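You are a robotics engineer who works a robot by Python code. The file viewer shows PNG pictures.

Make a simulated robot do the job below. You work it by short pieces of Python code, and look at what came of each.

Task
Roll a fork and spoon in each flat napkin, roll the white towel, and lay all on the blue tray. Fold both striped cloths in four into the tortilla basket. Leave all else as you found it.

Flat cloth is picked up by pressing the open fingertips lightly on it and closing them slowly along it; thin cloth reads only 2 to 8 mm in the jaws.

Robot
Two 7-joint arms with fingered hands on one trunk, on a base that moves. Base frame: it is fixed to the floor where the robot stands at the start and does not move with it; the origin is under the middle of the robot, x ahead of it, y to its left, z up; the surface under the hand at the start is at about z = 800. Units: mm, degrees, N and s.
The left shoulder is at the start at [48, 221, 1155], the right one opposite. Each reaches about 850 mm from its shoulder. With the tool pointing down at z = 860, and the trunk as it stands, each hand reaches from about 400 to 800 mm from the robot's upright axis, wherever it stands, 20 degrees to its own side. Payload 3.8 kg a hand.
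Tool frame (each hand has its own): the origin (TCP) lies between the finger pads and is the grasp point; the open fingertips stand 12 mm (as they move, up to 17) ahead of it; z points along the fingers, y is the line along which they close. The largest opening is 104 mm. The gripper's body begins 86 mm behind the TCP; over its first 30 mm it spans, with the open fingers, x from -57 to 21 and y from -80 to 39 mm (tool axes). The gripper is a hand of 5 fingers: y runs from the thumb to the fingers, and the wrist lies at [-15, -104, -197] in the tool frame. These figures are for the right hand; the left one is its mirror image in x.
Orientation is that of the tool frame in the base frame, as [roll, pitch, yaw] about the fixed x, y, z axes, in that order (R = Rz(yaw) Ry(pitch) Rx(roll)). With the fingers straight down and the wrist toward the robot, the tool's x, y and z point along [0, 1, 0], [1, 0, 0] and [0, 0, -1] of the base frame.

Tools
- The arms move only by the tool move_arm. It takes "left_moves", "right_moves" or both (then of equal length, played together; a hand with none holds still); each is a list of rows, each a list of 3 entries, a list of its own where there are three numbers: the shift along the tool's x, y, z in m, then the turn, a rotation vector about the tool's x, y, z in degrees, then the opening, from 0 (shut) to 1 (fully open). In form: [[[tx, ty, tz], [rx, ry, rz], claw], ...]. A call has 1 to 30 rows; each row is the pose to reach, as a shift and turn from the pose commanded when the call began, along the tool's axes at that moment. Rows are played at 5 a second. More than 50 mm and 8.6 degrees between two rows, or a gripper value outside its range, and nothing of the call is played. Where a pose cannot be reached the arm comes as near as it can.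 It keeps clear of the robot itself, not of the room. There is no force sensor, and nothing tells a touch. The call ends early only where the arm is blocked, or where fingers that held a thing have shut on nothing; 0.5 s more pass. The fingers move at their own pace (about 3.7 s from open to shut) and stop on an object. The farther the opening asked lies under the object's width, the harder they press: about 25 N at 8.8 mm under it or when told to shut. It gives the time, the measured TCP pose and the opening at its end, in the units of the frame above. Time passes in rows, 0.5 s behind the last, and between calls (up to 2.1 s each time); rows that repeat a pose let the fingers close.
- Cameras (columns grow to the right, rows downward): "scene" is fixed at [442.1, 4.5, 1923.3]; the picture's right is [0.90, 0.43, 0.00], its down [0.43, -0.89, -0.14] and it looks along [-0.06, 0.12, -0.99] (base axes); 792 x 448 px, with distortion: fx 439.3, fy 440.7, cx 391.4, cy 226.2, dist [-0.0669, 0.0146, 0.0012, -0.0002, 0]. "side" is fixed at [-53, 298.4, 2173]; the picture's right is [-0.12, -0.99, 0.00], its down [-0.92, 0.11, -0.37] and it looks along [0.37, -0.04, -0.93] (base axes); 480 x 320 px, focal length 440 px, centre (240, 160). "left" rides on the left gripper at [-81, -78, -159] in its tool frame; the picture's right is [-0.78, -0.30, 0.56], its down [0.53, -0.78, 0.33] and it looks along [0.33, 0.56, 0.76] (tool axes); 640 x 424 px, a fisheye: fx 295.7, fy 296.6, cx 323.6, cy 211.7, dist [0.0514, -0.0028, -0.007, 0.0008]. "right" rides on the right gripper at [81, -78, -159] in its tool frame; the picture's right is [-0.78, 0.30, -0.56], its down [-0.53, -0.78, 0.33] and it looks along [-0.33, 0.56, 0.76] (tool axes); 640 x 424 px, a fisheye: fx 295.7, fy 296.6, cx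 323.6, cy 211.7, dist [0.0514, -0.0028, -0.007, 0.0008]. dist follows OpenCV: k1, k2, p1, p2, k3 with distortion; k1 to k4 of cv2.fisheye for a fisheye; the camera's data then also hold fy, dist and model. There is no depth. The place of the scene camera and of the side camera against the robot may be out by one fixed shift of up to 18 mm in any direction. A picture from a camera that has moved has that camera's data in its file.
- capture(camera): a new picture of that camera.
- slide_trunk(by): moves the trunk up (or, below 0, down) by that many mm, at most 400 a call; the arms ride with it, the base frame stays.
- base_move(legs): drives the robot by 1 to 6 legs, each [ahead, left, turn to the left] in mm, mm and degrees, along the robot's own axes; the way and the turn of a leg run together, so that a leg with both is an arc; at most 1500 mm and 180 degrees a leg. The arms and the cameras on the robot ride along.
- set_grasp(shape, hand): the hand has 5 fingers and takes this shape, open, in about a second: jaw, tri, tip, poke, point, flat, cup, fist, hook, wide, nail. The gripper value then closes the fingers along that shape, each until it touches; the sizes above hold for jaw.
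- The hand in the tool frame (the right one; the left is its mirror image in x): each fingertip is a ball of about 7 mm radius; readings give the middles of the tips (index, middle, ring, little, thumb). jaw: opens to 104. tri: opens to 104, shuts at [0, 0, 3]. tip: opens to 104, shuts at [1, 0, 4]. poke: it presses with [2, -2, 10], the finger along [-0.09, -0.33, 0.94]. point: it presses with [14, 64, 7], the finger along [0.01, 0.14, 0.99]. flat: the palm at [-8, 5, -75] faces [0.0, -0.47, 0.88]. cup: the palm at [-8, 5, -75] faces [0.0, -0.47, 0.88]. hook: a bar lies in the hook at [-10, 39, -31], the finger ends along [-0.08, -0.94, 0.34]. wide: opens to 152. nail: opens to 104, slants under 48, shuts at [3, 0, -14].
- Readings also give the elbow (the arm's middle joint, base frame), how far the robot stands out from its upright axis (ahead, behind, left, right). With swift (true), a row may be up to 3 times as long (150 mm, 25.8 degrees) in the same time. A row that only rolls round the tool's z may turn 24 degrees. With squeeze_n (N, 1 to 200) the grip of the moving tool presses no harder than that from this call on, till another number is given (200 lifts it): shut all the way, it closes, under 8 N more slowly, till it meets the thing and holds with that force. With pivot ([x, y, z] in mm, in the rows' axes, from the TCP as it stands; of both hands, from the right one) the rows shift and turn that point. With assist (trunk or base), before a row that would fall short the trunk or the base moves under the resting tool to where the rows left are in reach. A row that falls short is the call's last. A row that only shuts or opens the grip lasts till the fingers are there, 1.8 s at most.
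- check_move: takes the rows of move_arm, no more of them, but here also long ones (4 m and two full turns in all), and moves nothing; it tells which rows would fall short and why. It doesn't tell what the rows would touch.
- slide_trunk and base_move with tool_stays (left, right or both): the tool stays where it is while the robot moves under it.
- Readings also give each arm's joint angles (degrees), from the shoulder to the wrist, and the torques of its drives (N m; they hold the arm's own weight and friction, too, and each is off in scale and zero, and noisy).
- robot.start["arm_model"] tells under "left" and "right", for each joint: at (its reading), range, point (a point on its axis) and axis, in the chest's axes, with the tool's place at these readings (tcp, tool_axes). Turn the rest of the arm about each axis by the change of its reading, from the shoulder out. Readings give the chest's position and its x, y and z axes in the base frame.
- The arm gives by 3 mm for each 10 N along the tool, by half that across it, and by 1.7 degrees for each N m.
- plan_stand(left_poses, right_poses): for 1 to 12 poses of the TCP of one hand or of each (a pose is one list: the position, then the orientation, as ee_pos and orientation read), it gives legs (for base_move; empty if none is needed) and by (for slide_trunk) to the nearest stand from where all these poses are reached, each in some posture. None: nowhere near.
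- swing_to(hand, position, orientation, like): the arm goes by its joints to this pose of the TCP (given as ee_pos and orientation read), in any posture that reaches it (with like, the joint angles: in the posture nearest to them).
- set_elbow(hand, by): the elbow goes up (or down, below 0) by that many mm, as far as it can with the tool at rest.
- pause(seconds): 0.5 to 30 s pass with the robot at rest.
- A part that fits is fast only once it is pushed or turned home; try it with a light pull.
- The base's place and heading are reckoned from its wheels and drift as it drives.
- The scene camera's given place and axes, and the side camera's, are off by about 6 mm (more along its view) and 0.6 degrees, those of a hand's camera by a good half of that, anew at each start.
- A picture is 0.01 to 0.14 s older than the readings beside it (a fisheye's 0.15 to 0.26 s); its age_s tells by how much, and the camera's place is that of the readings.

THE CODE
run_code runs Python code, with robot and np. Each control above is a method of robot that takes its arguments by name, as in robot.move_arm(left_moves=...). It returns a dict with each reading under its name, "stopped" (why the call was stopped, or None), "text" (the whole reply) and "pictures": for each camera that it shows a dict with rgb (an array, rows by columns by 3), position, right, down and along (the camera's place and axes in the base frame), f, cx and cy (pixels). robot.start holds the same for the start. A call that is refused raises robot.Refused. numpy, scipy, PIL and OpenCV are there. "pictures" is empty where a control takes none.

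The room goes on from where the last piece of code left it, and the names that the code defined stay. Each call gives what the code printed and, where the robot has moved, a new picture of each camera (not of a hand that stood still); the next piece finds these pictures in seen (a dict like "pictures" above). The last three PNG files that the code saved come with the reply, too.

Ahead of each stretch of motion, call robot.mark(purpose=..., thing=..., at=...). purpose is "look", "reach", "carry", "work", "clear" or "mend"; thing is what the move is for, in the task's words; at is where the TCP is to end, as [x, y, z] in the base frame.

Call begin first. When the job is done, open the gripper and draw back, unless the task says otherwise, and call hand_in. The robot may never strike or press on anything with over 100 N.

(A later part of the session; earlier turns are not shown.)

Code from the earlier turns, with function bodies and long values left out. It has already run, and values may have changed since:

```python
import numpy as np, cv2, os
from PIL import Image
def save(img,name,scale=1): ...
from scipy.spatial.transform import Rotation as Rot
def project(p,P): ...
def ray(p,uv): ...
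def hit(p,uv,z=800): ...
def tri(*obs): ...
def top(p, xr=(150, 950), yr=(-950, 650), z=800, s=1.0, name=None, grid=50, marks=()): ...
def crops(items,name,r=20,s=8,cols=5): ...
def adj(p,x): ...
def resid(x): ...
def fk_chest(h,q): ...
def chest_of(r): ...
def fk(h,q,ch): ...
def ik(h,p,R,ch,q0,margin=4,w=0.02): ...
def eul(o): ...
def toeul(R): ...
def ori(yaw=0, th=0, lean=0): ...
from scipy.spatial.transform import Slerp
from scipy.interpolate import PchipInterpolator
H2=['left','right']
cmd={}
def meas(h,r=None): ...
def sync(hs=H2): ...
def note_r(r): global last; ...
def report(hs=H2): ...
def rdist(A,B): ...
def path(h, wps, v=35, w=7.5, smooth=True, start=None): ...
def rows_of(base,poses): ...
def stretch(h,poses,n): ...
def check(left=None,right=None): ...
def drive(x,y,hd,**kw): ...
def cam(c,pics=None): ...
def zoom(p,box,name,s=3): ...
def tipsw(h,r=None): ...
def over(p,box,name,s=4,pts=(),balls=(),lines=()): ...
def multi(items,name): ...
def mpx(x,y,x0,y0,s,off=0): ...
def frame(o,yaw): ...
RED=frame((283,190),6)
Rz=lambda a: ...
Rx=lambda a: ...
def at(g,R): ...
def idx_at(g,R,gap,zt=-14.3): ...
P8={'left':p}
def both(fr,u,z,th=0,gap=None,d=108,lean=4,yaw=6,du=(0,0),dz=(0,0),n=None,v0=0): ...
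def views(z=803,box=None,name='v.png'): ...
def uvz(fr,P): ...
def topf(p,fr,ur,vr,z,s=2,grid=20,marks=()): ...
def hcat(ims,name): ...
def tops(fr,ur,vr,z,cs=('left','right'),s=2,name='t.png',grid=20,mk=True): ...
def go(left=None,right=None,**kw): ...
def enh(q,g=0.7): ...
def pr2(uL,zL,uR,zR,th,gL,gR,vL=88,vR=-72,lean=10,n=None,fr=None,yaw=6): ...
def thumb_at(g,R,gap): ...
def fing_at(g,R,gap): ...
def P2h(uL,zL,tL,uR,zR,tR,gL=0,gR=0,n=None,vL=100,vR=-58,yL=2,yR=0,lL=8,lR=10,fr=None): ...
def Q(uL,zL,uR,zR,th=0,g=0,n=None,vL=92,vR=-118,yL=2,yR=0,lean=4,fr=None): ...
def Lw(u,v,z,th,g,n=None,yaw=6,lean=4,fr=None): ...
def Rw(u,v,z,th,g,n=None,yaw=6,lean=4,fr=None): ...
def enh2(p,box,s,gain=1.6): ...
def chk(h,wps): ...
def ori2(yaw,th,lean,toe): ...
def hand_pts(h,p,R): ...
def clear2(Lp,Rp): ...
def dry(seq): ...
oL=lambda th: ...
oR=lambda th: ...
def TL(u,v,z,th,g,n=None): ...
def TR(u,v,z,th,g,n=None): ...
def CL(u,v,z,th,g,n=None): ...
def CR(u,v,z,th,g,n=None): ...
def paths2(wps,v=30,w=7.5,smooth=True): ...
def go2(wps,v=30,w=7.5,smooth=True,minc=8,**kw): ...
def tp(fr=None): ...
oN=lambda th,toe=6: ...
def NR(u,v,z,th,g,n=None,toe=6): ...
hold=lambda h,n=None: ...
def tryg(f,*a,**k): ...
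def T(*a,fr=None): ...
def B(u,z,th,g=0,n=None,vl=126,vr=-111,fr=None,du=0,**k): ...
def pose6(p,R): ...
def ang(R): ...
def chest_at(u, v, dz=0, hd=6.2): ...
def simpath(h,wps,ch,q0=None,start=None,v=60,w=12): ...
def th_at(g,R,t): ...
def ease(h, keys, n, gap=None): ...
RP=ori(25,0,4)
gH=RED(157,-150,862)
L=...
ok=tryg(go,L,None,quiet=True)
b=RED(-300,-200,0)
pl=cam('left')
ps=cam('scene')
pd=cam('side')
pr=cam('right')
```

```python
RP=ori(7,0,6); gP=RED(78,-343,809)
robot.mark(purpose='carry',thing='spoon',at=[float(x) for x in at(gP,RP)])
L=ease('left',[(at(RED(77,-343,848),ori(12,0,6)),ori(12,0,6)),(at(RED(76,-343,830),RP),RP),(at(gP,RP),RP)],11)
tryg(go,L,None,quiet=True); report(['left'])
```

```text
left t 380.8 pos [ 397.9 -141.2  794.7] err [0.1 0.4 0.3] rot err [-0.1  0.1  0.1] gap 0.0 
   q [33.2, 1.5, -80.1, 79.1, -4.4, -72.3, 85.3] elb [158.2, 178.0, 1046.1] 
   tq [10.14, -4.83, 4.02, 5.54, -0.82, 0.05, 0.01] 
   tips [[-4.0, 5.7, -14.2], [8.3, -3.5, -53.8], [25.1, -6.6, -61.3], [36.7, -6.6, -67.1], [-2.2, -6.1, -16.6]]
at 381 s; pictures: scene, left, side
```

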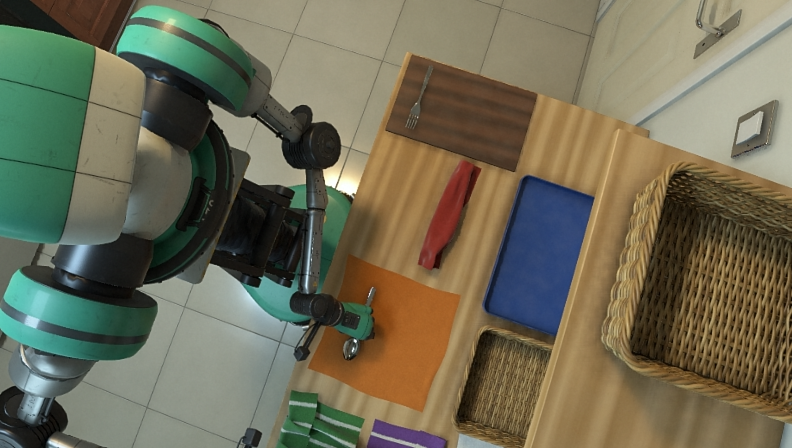

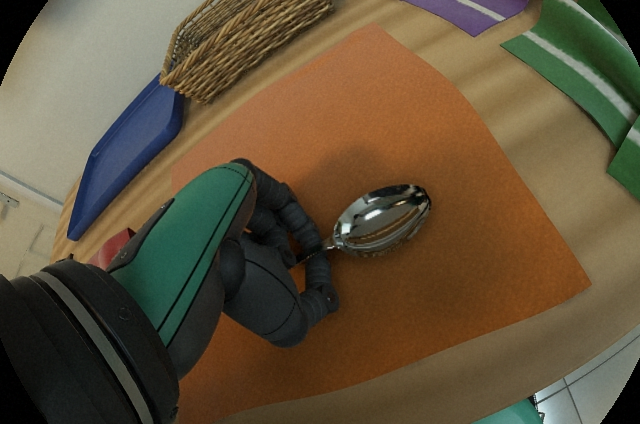

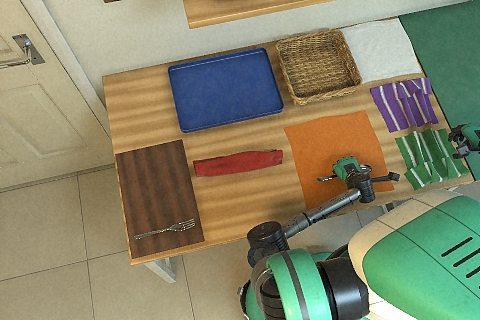

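```python
pl=cam('left'); ps=cam('scene'); over(pl,(200,100,560,380),'l.png',3,balls=tipsw('left')[[0,4]]); M=uvz(RED,tipsw('left')[[0,4]]); print(M.round(1))
hcat([topf(ps,RED,(-20,200),(-480,-170),812,2.2,20),topf(pl,RED,(-20,200),(-480,-170),812,2.2,20,M)],'t.png')
```

```text
[[  85.4 -343.8  809.2]
 [  73.6 -341.9  811.5]]
at 381 s; pictures: l.png, t.png
```

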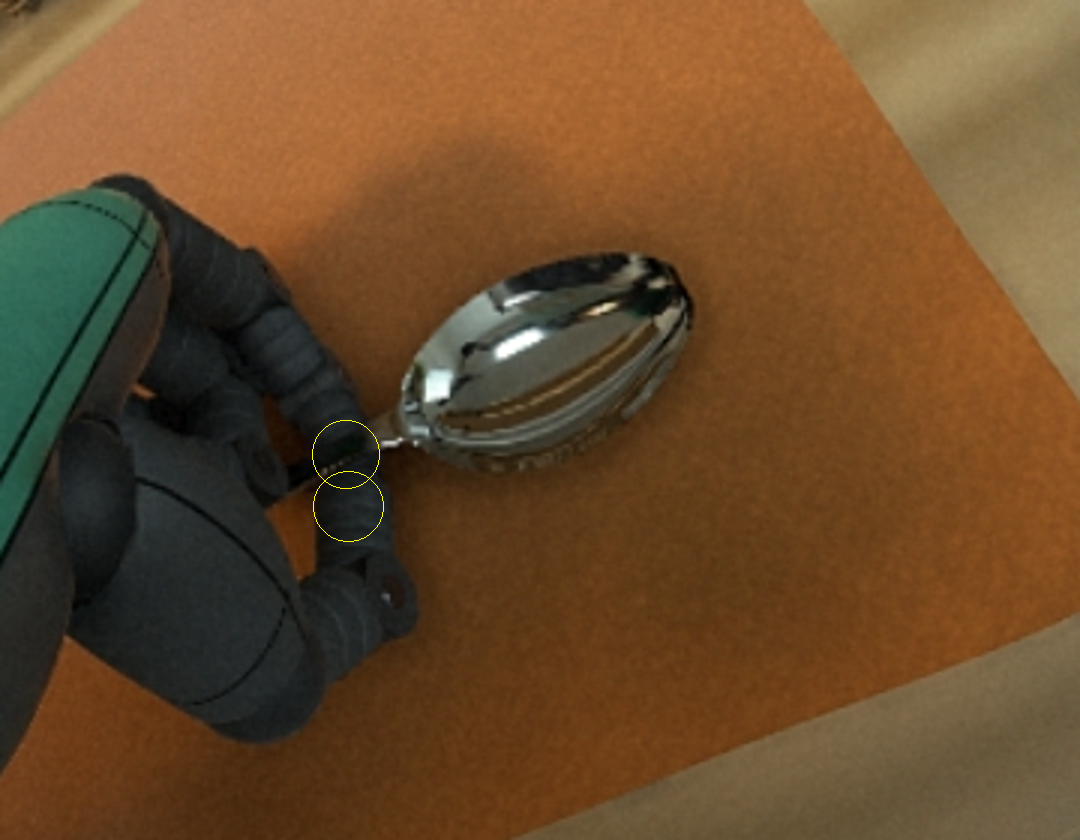

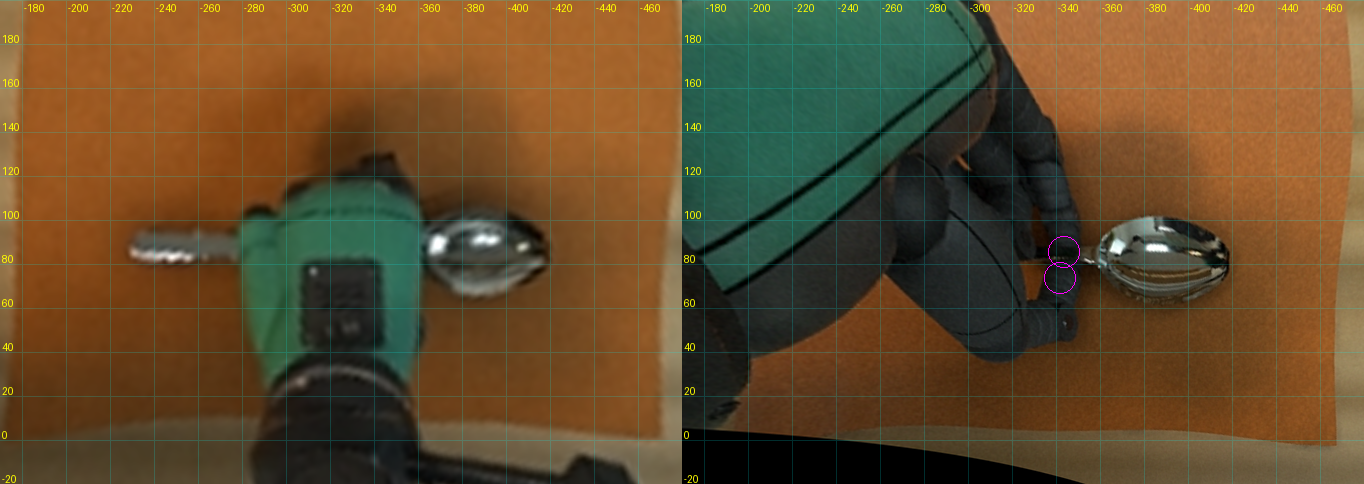

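```python
robot.mark(purpose='clear',thing='spoon',at=[float(x) for x in at(gP+[0,0,30],RP)])
g2=RED(76,-343,808.3)
L=path('left',[(at(RED(77.5,-343,808.3),RP),RP,10,2),(at(g2,RP),RP,24,3),(at(g2,RP),RP,30,2),(at(RED(78,-343,836),RP),RP,30,3)])
tryg(go,L,None,quiet=True); report(['left'])
```

```text
left t 384.6 pos [ 398.  -141.1  821.6] err [0.2 0.5 0.2] rot err [-0.2 -0.   0.1] gap 29.6 
   q [34.9, 2.6, -79.8, 84.0, -2.4, -76.3, 84.4] elb [164.1, 185.0, 1049.9] 
   tq [10.61, -4.7, 4.29, 4.66, -0.64, 0.0, -0.07] 
   tips [[-1.0, 22.2, -13.4], [8.2, -4.1, -47.3], [25.4, -7.0, -55.5], [36.6, -7.3, -61.9], [-2.3, -23.1, -14.4]]
at 385 s; pictures: scene, left, side
```

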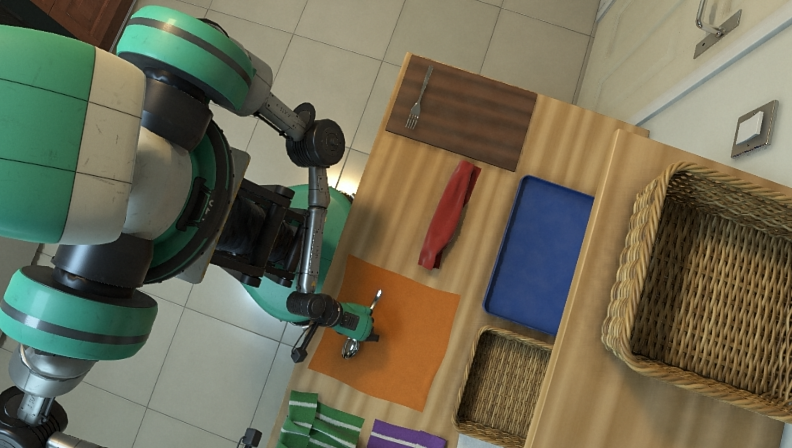

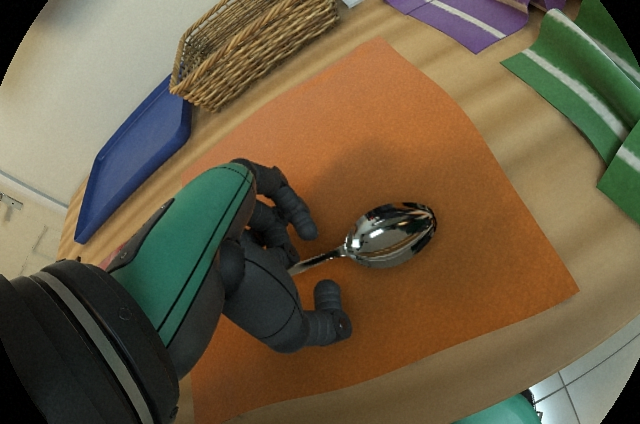

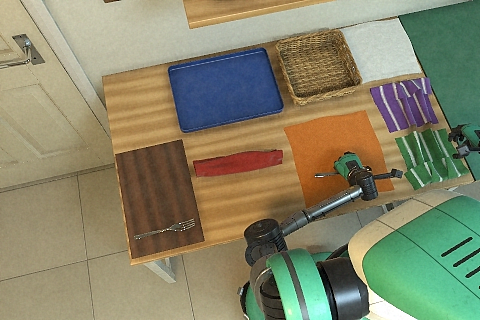

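```python
RF=ori(20,0,4); gF=RED(34,296,814)
robot.mark(purpose='reach',thing='fork',at=[float(x) for x in at(gF,RF)])
L=ease('left',[(at(RED(85,-290,875),ori(9,0,6)),ori(9,0,6)),(at(RED(80,-20,890),ori(15,0,5)),ori(15,0,5)),(at(RED(42,255,868),RF),RF),(at(gF+[0,0,24],RF),RF)],24,gap=22)
tryg(go,L,None,quiet=True); report(['left'])
pl=cam('left'); ps=cam('scene'); over(pl,(200,100,560,380),'l.png',3,balls=tipsw('left')[[0,4]]); M=uvz(RED,tipsw('left')[[0,4]]); print(M.round(1))
hcat([topf(pl,RED,(-20,100),(170,410),813,3,10,M),topf(ps,RED,(0,160),(-460,-190),812,2.5,20)],'t.png')
```

```text
left t 389.8 pos [286.3 491.  822.4] err [-0.4  1.  -1. ] rot err [-0.   0.1 -0.2] gap 22.4 
   q [17.3, 92.5, -68.6, 99.8, 2.2, -12.3, 101.8] elb [-20.8, 473.9, 1281.0] 
   tq [6.31, 12.53, 5.14, -0.42, -0.21, -0.15, 0.01] 
   tips [[-2.9, 18.4, -13.4], [9.0, -3.8, -46.9], [25.4, -7.0, -55.5], [36.6, -7.7, -61.5], [-2.1, -19.2, -14.4]]
[[ 53.1 301.5 835.9]
 [ 16.4 293.4 836.9]]
at 390 s; pictures: scene, left, side, l.png, t.png
```

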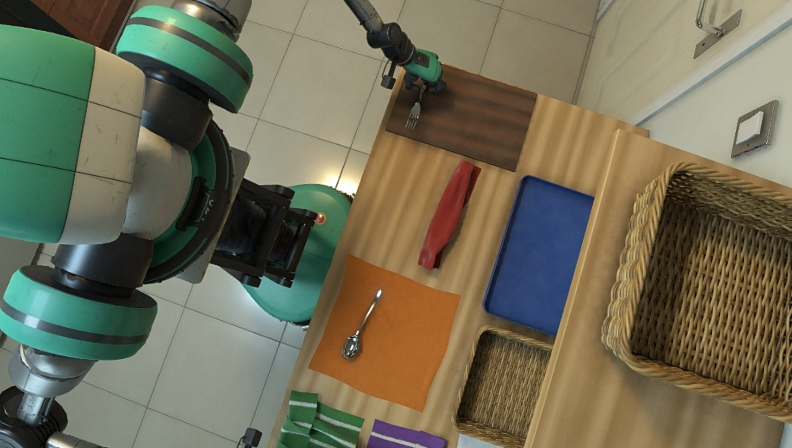

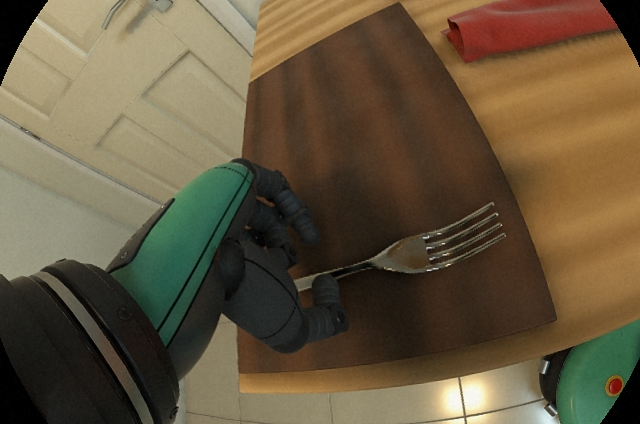

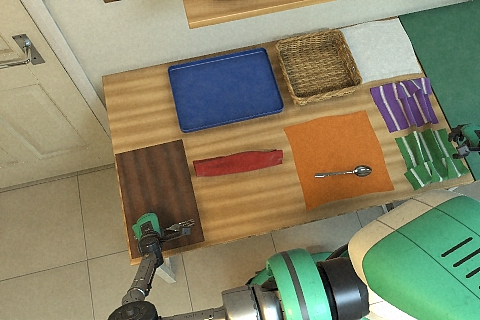

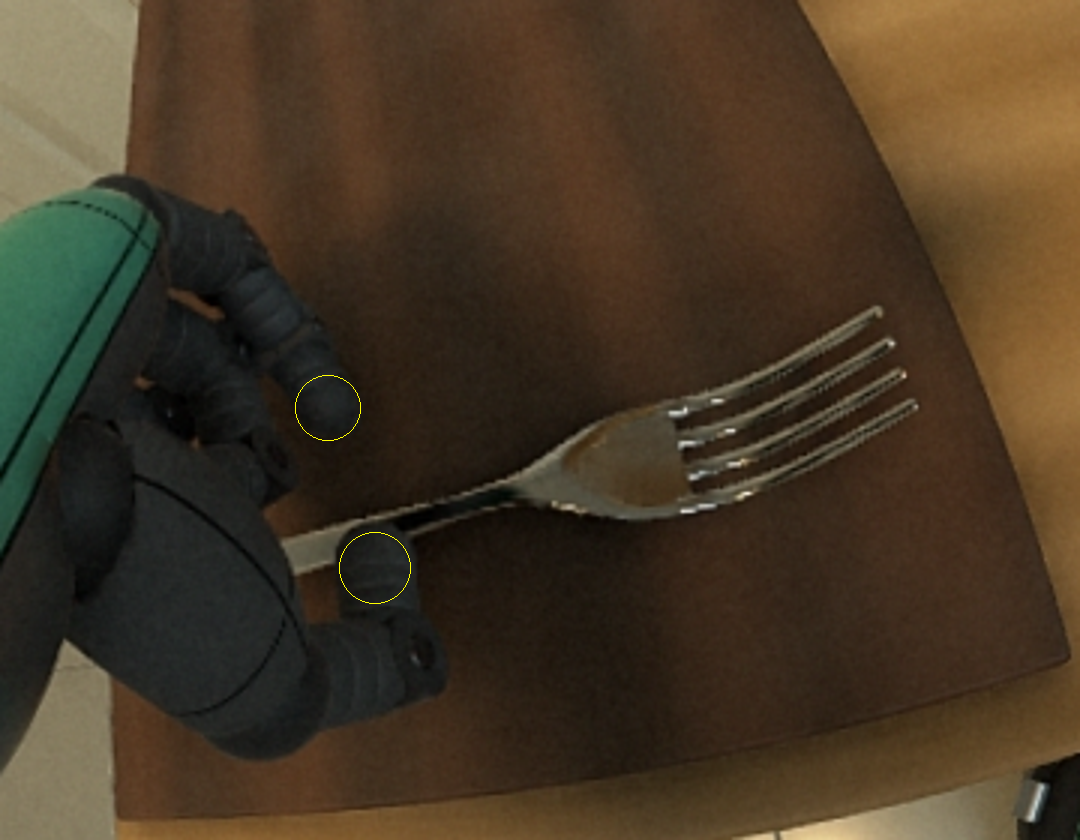

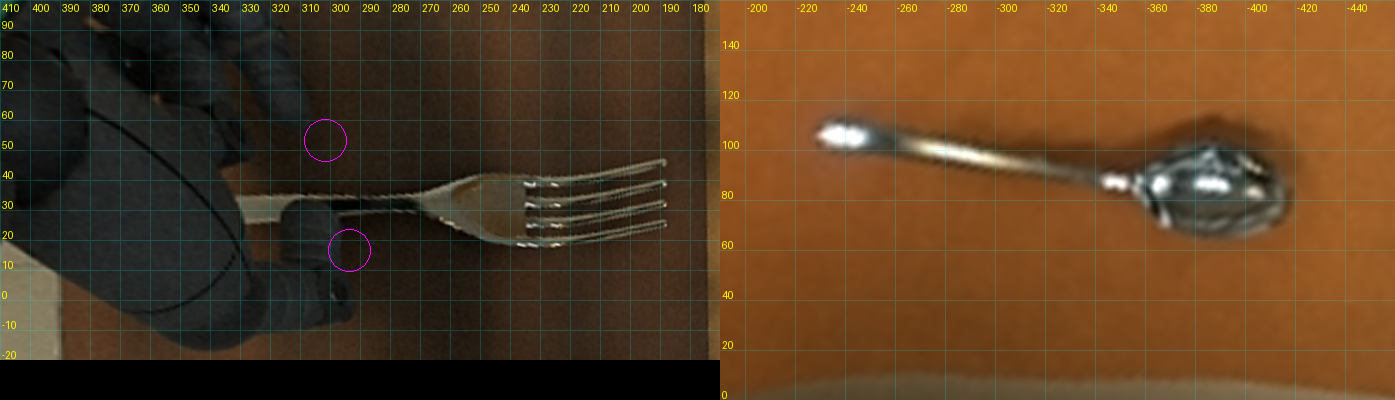

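```python
save(P8['left']['rgb'],'a.png',1.5); save(pl['rgb'],'b.png',1.5)
for z in (798,801,804,807): 
    a,b,c=[hit(pl,x,z) for x in ((239,372),(556.5,320.5),(401,3))]; print(z,np.linalg.norm(a-b).round(1),np.linalg.norm(b-c).round(1),uvz(RED,a).round(0),uvz(RED,b).round(0),uvz(RED,c).round(0))
ps=cam('scene'); print([uvz(RED,hit(ps,x,805)).round(0) for x in ((386.5,130),(516,171.5),(537.5,94))])
```

```text
798 233.3 355.5 [-30. 404. 798.] [-29. 171. 798.] [327. 174. 798.]
801 229.5 349.8 [-30. 401. 801.] [-29. 172. 801.] [321. 175. 801.]
804 225.8 344.1 [-30. 398. 804.] [-29. 172. 804.] [315. 175. 804.]
807 222.1 338.4 [-30. 395. 807.] [-29. 173. 807.] [310. 176. 807.]
[array([-19., 170., 805.]), array([340., 177., 805.]), array([333., 405., 805.])]
at 390 s; pictures: a.png, b.png
```

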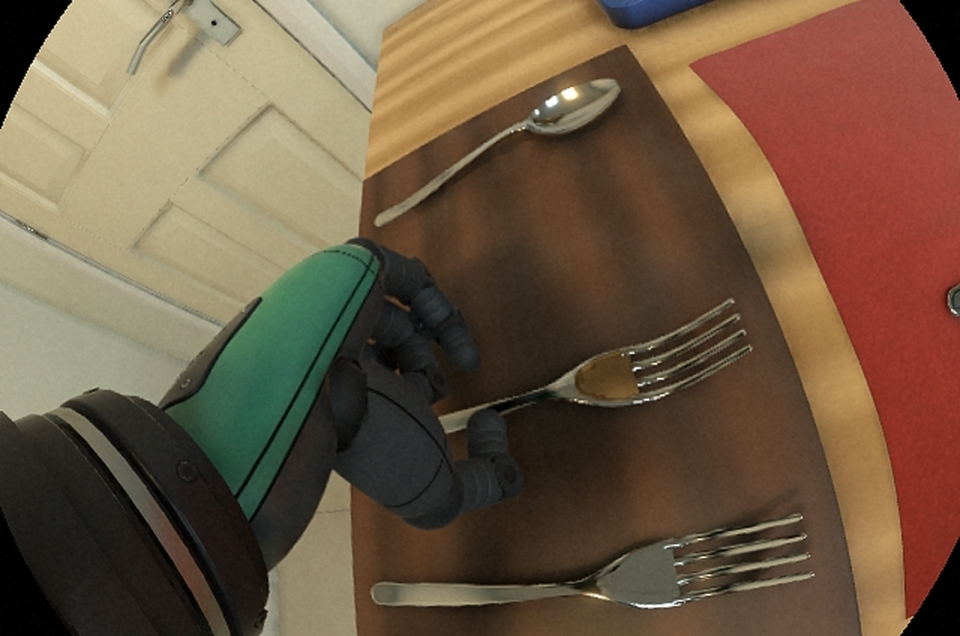

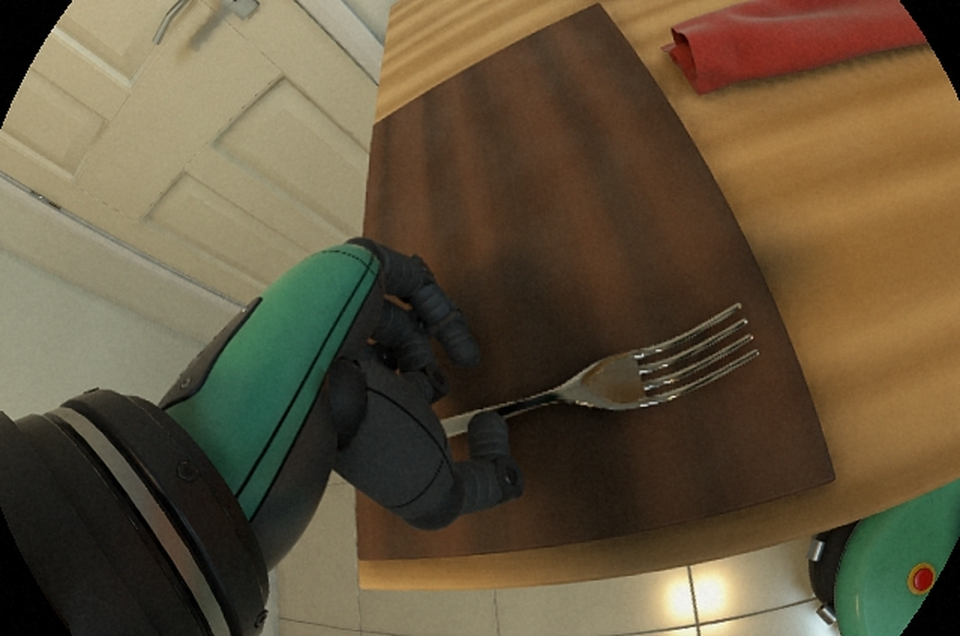

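```python
gF=RED(32.5,291.5,815.3)
robot.mark(purpose='reach',thing='fork',at=[float(x) for x in at(gF,RF)])
L=path('left',[(at(gF+[0,0,7],RF),RF,20,2),(at(gF,RF),RF,18,2),(None,None,0,5),(None,None,0,3)])
tryg(go,L,None,squeeze_n=8,quiet=True); report(['left'])
RF2=ori(20,0,10)
robot.mark(purpose='carry',thing='fork',at=[float(x) for x in at(gF+[0,0,30],RF2)])
L=path('left',[(at(gF+[0,0,7],RF),RF,0,1),(at(gF+[0,0,30],RF2),RF2,0,3)])
tryg(go,L,None,quiet=True); report(['left'])
```

```text
left t 393.5 pos [285.9 486.3 800.5] err [ 0.2  0.9 -0.2] rot err [-0.   0.1 -0.2] gap 4.6 
   q [16.9, 88.9, -69.6, 97.0, -3.9, -13.0, 106.6] elb [-16.0, 473.0, 1262.8] 
   tq [5.66, 12.24, 4.72, -0.21, -0.16, -0.21, -0.01] 
   tips [[-3.3, 8.6, -14.5], [8.7, -2.7, -57.6], [24.6, -6.2, -64.3], [37.1, -5.7, -70.1], [-2.9, -10.1, -15.9]]
left t 394.7 pos [286.6 484.9 830.3] err [ 0.4  0.9 -0.3] rot err [ 0.1 -0.1 -0.2] gap 3.4 
   q [21.5, 93.7, -73.4, 98.9, -15.1, -5.9, 122.8] elb [-23.9, 474.1, 1286.1] 
   tq [5.46, 11.96, 5.33, -0.76, -0.04, -0.28, -0.04] 
   tips [[-3.3, 8.6, -14.5], [8.9, -4.1, -54.7], [24.8, -4.4, -63.3], [36.1, -7.4, -67.7], [-2.2, -9.1, -15.9]]
at 395 s; pictures: scene, left, side
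```

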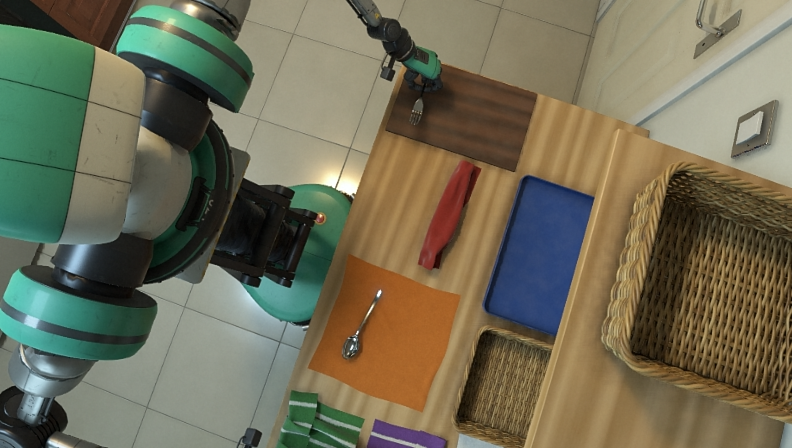

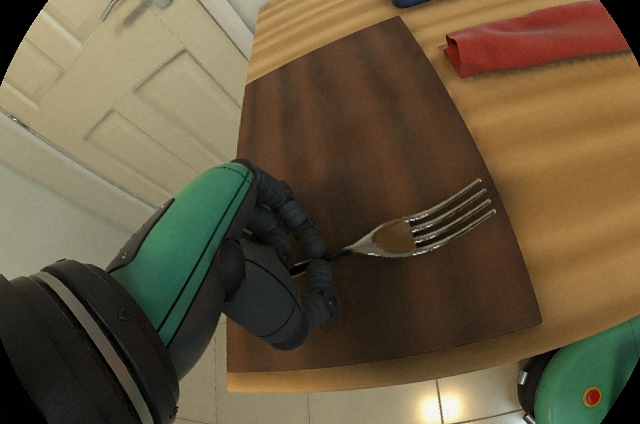

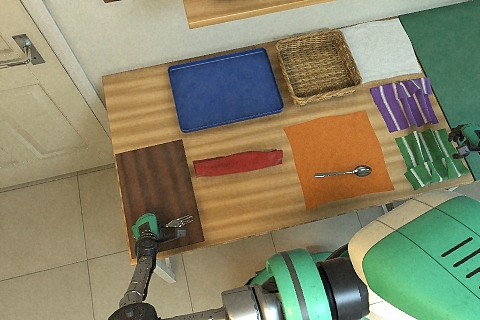

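```python
RQ=ori(17,0,7); gQ=RED(79,-326,826)
robot.mark(purpose='carry',thing='fork',at=[float(x) for x in at(gQ,RQ)])
L=ease('left',[(at(RED(45,240,872),ori(20,0,7)),ori(20,0,7)),(at(RED(80,-20,890),ori(18,0,6)),ori(18,0,6)),(at(RED(80,-290,872),RQ),RQ),(at(gQ+[0,0,18],RQ),RQ)],26)
tryg(go,L,None,quiet=True); report(['left'])
```

```text
left t 400.3 pos [ 397.2 -124.2  828.8] err [ 0.4  0.4 -0.6] rot err [-0.2  0.   0.1] gap 1.5 
   q [29.7, 2.1, -74.3, 86.1, -8.6, -82.3, 88.3] elb [145.1, 179.9, 1037.9] 
   tq [10.08, -4.95, 3.61, 5.94, -0.76, 0.06, -0.02] 
   tips [[-3.6, 5.7, -13.8], [8.8, -2.4, -57.8], [24.8, -4.1, -65.0], [36.8, -5.7, -70.1], [-4.5, -10.3, -15.2]]
at 400 s; pictures: scene, left, side
```

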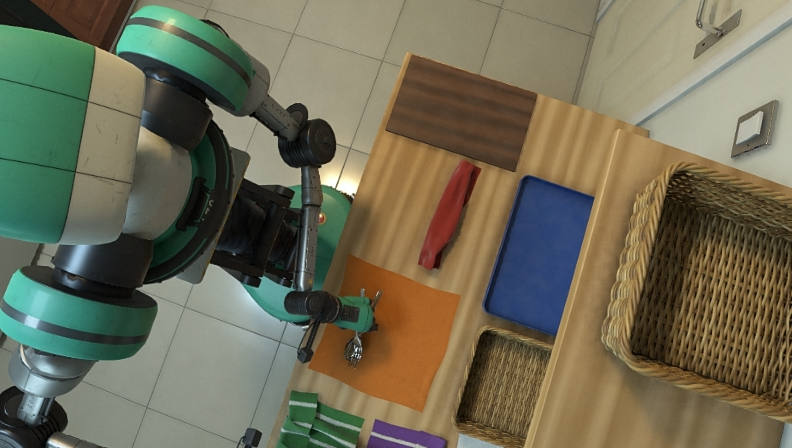

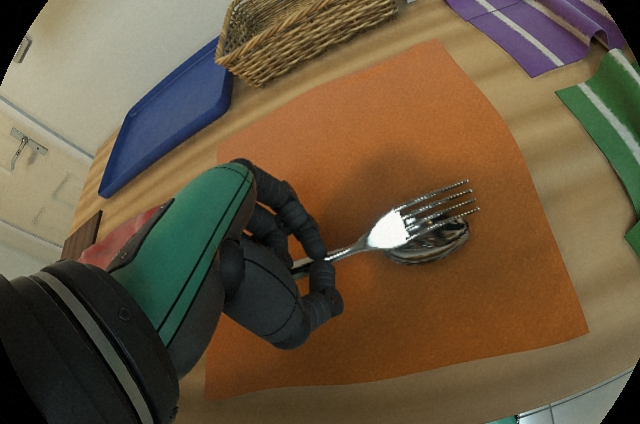

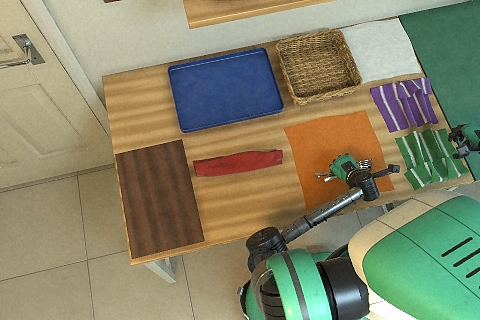

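```python
pl=cam('left'); ps=cam('scene'); pr=cam('right'); over(pl,(200,100,560,380),'l.png',3,balls=tipsw('left')[[0,4]]); M=uvz(RED,tipsw('left')[[0,4]]); print(M.round(1))
hcat([topf(ps,RED,(20,160),(-460,-200),830,2.8,20),topf(pl,RED,(20,160),(-460,-200),838,2.8,20,M)],'t.png')
multi([(pr,(0,100,120,220),6)],'m.png')
```

```text
[[  86.7 -325.1  842.9]
 [  71.1 -328.9  844.5]]
at 400 s; pictures: l.png, t.png, m.png
```

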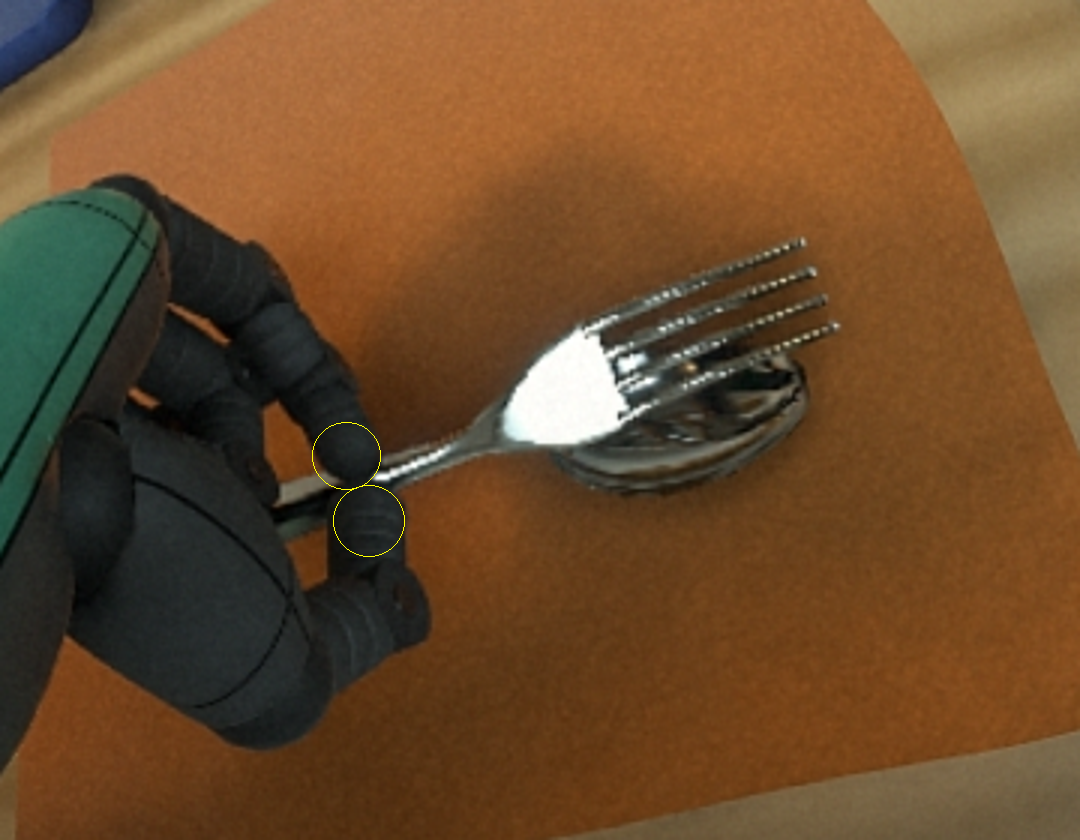

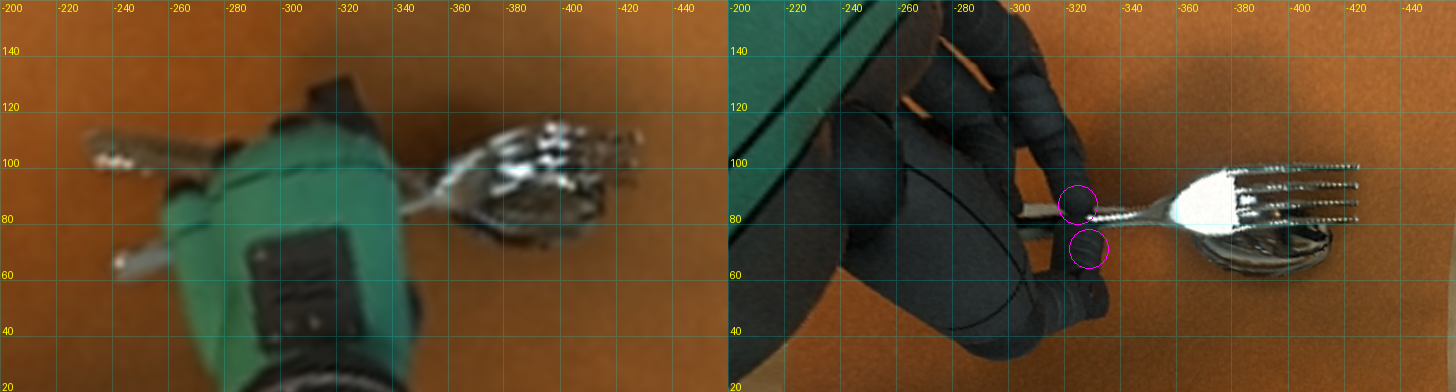

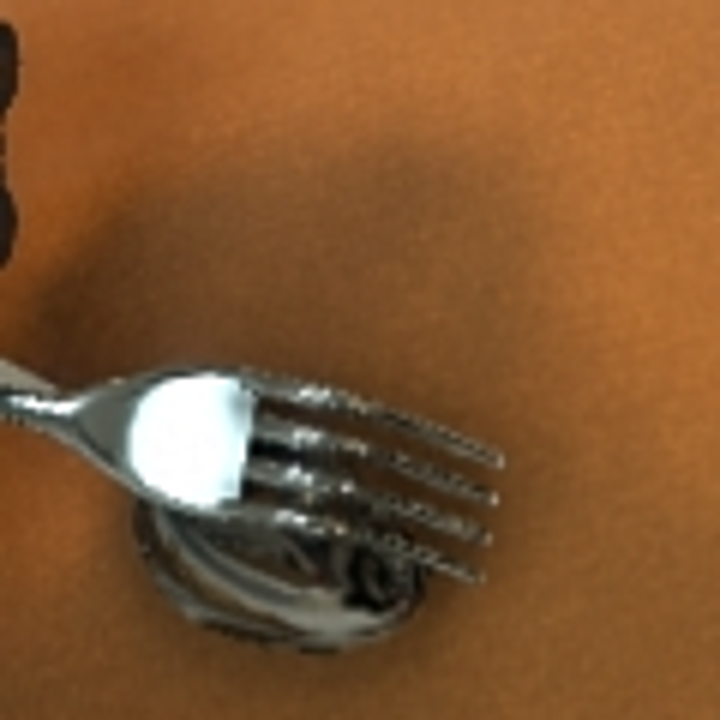

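```python
RQ=ori(3,0,5); gQ=RED(79.5,-325,824)
robot.mark(purpose='carry',thing='fork',at=[float(x) for x in at(gQ,RQ)])
L=path('left',[(at(gQ+[0,0,13],RQ),RQ,0,4),(at(gQ,RQ),RQ,0,3),(None,None,0,1),(None,None,22,4),(None,None,26,1)])
tryg(go,L,None,quiet=True)
robot.mark(purpose='clear',thing='fork',at=[float(x) for x in at(gQ+[0,0,30],RQ)])
L=path('left',[(at(gQ+[0,0,32],RQ),RQ,28,3)])
tryg(go,L,None,quiet=True); report(['left'])
```

```text
left t 405.1 pos [ 397.5 -122.5  841.4] err [ 0.   0.9 -0. ] rot err [-0.   0.1  0.1] gap 27.4 
   q [33.0, 6.5, -75.6, 90.8, -2.0, -77.4, 76.3] elb [156.0, 204.0, 1046.1] 
   tq [10.81, -4.9, 4.33, 5.08, -0.63, 0.11, -0.06] 
   tips [[-2.0, 20.8, -12.8], [8.8, -3.5, -47.1], [24.9, -6.7, -56.0], [36.8, -7.3, -62.2], [-2.0, -22.0, -15.2]]
at 405 s; pictures: scene, left, side
```

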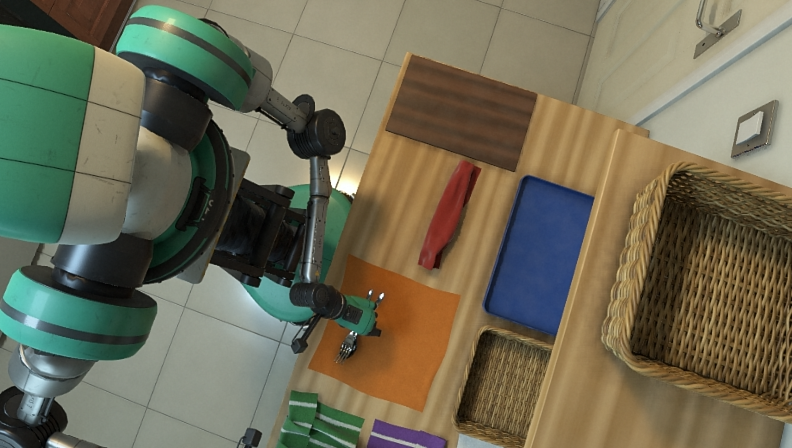

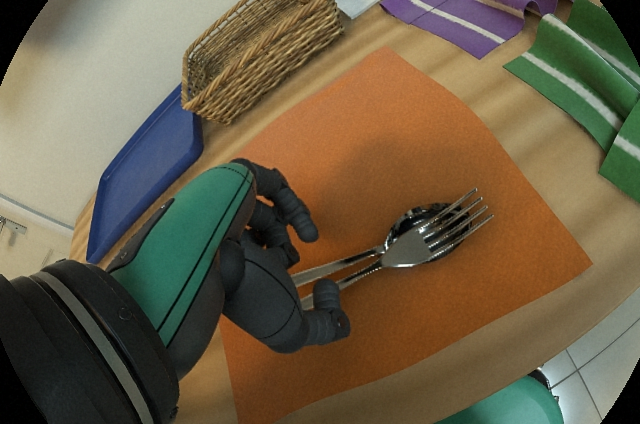

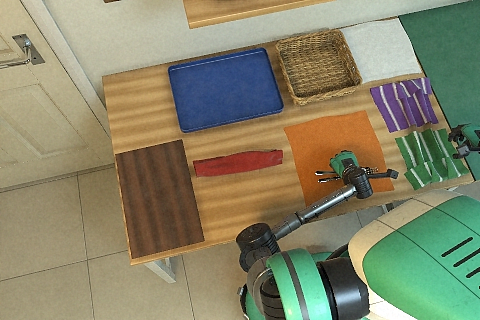

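```python
ORG=frame(RED(0,-323,0)[:2],6)
for ub in (-235,-255):
    ch=chest_at(ub,-323,0); print(ub)
    for h,W,v in (('left',Lw,125),('right',Rw,-128)):
        q=[16,43,-43,118,15,-69,54] if h=='left' else [9,30,-34,117,7,-74,45]; st=list(W(200,v,890,0,50,fr=ORG)[:3]); res=[]
        for u,z,th in ((20,810,2),(95,828,-34),(290,810,2),(345,905,10),(200,975,10),(10,840,8),(-10,840,8),(140,810,25),(250,900,25),(190,830,-50)):
            wp=W(u,v,z,th,20,fr=ORG)[:3]; wv,mm,o=simpath(h,[wp],ch,q,st); q=o[-1][0]; st=list(wp); res.append((round(float(wv),1),round(mm)))
        print(h,res)
ps=cam('scene'); pr=cam('right'); pl=cam('left')
hcat([topf(ps,ORG,(-50,330),(-180,180),803,1.5,20),topf(pl,ORG,(-50,330),(-180,180),800,1.5,20),topf(pr,ORG,(-50,330),(-180,180),802,1.5,20)],'t.png')
```

```text
-235
left [(0.0, 15), (0.0, 18), (0.0, 34), (0.0, 51), (0.0, 15), (0.0, 8), (0.0, 8), (0.0, 15), (0.0, 30), (0.0, 20)]
right [(0.0, 15), (0.0, 17), (0.0, 30), (0.0, 45), (0.0, 14), (0.0, 7), (0.0, 8), (0.0, 15), (0.0, 30), (0.0, 17)]
-255
left [(0.0, 17), (0.0, 20), (0.0, 34), (0.0, 48), (0.0, 19), (0.0, 10), (0.0, 10), (0.0, 17), (0.0, 33), (0.0, 21)]
right [(0.0, 17), (0.0, 20), (0.0, 30), (0.0, 43), (0.0, 18), (0.0, 9), (0.0, 9), (0.0, 17), (0.0, 33), (0.0, 18)]
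at 405 s; pictures: t.png
```

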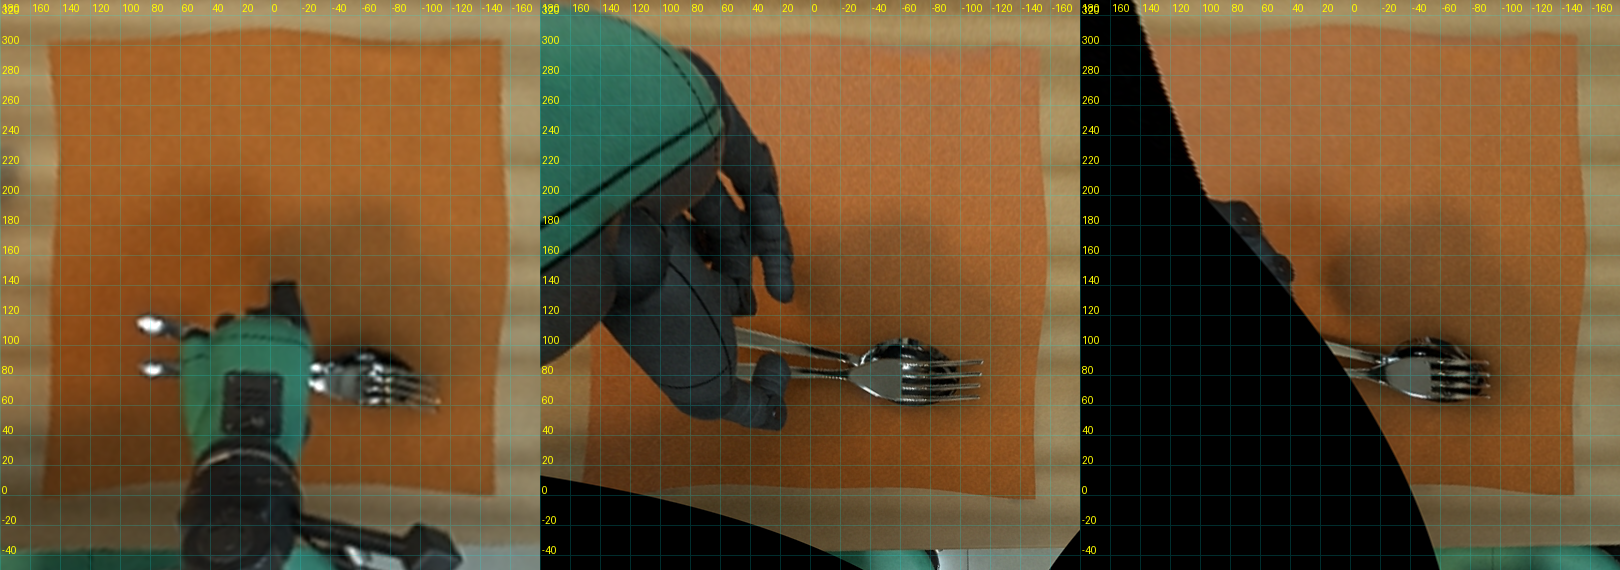

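```python
robot.mark(purpose='work',thing='fork and spoon',at=[float(x) for x in ORG(82,48,813.5)])
r=robot.set_grasp(shape='jaw',hand='left'); note_r(r); sync(['left']); cmd['left'][2]=104
L=path('left',[Lw(88,40,840,0,66,7,fr=ORG,lean=2),Lw(87,48,813.5,0,52,3,fr=ORG,lean=2),Lw(82,48,813.5,0,22,7,fr=ORG,lean=2),Lw(82,48,813.5,0,22,1,fr=ORG,lean=2)])
tryg(go,L,None,squeeze_n=4,quiet=True); report(['left'])
pl=cam('left'); over(pl,(200,100,560,380),'l.png',2.5,balls=tipsw('left')[[0,1,4]])
robot.mark(purpose='reach',thing='orange napkin',at=[float(x) for x in ORG(22,125,840)])
L=path('left',[Lw(82,48,816,0,29,2,fr=ORG,lean=2),Lw(78,55,845,0,29,2,fr=ORG,lean=3),Lw(22,125,845,1.5,26,8,fr=ORG)])
Rr=path('right',[Rw(30,-190,890,1,30,8,fr=ORG,yaw=2),Rw(22,-126,847,1.5,26,4,fr=ORG)])
tryg(go,L,Rr,quiet=True)
b=RED(-250,-323,0); drive(b[0],b[1],6.2,tool_stays='both'); report(); tp(ORG)
```

```text
left t 411.6 pos [393.7 -74.3 814.1] err [0.4 0.6 0.6] rot err [-0.1 -0.  -0.1] gap 22.0 
   q [31.1, 12.2, -75.9, 92.5, -3.7, -77.1, 77.7] elb [144.0, 232.1, 1042.9] 
   tq [10.33, -3.22, 4.09, 5.22, -0.65, 0.08, -0.06] 
   tips [[-5.1, 17.9, 4.4], [10.1, 17.3, 4.3], [27.4, 19.6, 0.5], [43.9, 21.1, -11.6], [-0.5, -19.4, 3.4]]
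base [68.8, -163.2, 5.7] None
left t 417.9 pos [326.1  -9.7 845.2] err [0. 0. 0.] rot err [0. 0. 0.] gap 26.6 
   q [17.7, 59.4, -76.5, 133.9, -10.8, -69.4, 88.7] elb [93.8, 301.1, 1127.1] 
   tq [5.41, 4.58, 3.57, 5.12, -0.71, -0.05, -0.02] 
   tips [[-6.1, 20.2, 3.9], [11.0, 21.3, 4.7], [27.1, 21.2, 0.1], [43.0, 22.9, -12.4], [-0.5, -20.6, 3.5]]
right t 417.9 pos [ 352.2 -259.   847.6] err [0. 0. 0.] rot err [0. 0. 0.] gap 27.4 
   q [-33.6, 24.8, -23.2, 134.4, -15.2, -59.4, 40.2] elb [-8.9, -505.0, 1054.9] 
   tq [-1.57, 2.09, 0.38, 4.5, -0.47, 0.28, -0.01] 
   tips [[5.6, 19.2, 3.7], [-11.0, 20.5, 4.5], [-27.0, 20.6, 0.2], [-43.0, 23.4, -12.1], [0.6, -20.3, 3.3]]
left [[42.3, 113.6, 842.3], [43.4, 130.6, 840.3], [43.2, 147.0, 843.7], [1.5, 119.1, 841.2]]
right [[41.2, -125.0, 844.7], [42.4, -141.5, 842.8], [42.4, -157.8, 846.0], [1.7, -129.8, 843.9]]
at 418 s; pictures: scene, right, left, side, l.png
```

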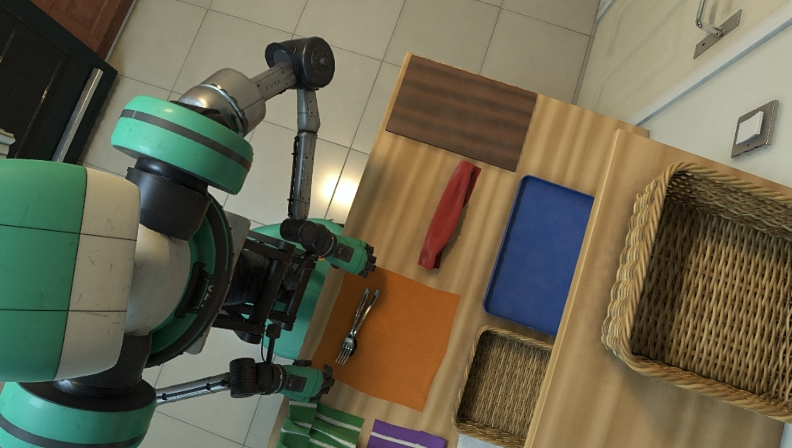

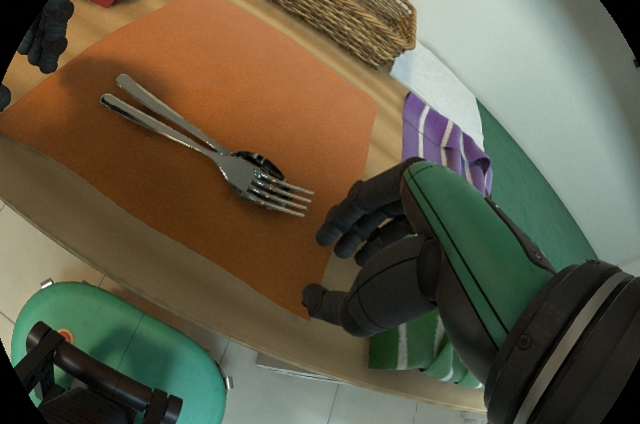

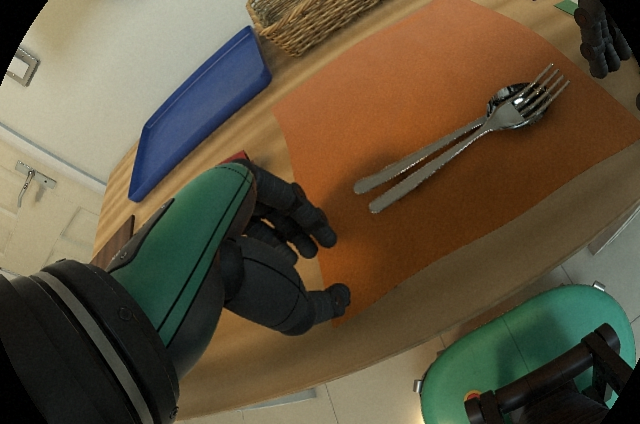

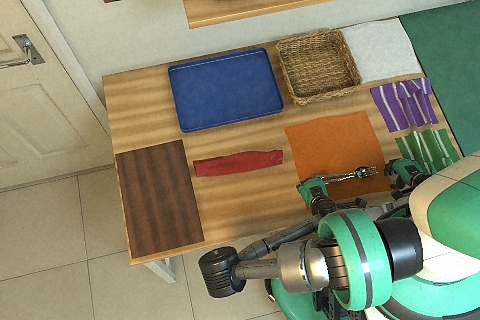

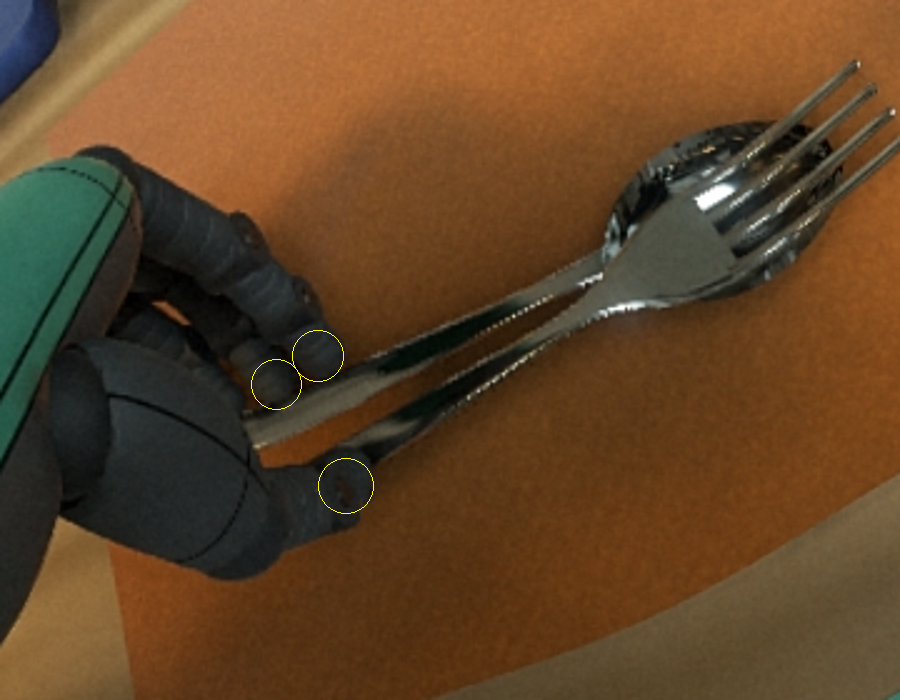

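```python
ps=cam('scene'); pr=cam('right'); pl=cam('left')
M=np.vstack([uvz(ORG,tipsw(h)[[0,1,2,4]]) for h in H2])
ims=[topf(pl,ORG,(-30,150),(-180,180),800,3.2,10,M),topf(pr,ORG,(-30,150),(-180,180),802,3.2,10,M),topf(ps,ORG,(-30,150),(-180,180),803,3.2,10)]
def vcat(ims,name):
    o=Image.new('RGB',(max(i.width for i in ims),sum(i.height for i in ims))); y=0
    for i in ims: o.paste(i,(0,y)); y+=i.height
    o.save(name)
vcat(ims[:2],'t.png'); vcat(ims[2:],'t2.png')
print('tine',T((pl,(553,64)),(pr,(314,193)),fr=ORG),T((pl,(568,80)),(pr,(304,216)),fr=ORG))
print('ends',T((pl,(354,189)),(pr,(118,77)),fr=ORG),T((pl,(370,210)),(pr,(101,97)),fr=ORG))
```

```text
tine (array([  86. , -113.7,  822.2]), array([3.7, 3.7])) (array([  69.3, -116.2,  813.2]), array([2.2, 2.2]))
ends (array([ 99.7,  90.5, 800.6]), array([1.7, 1.7])) (array([ 72.5,  85.8, 800.2]), array([1.7, 1.7]))
at 418 s; pictures: t.png, t2.png
```

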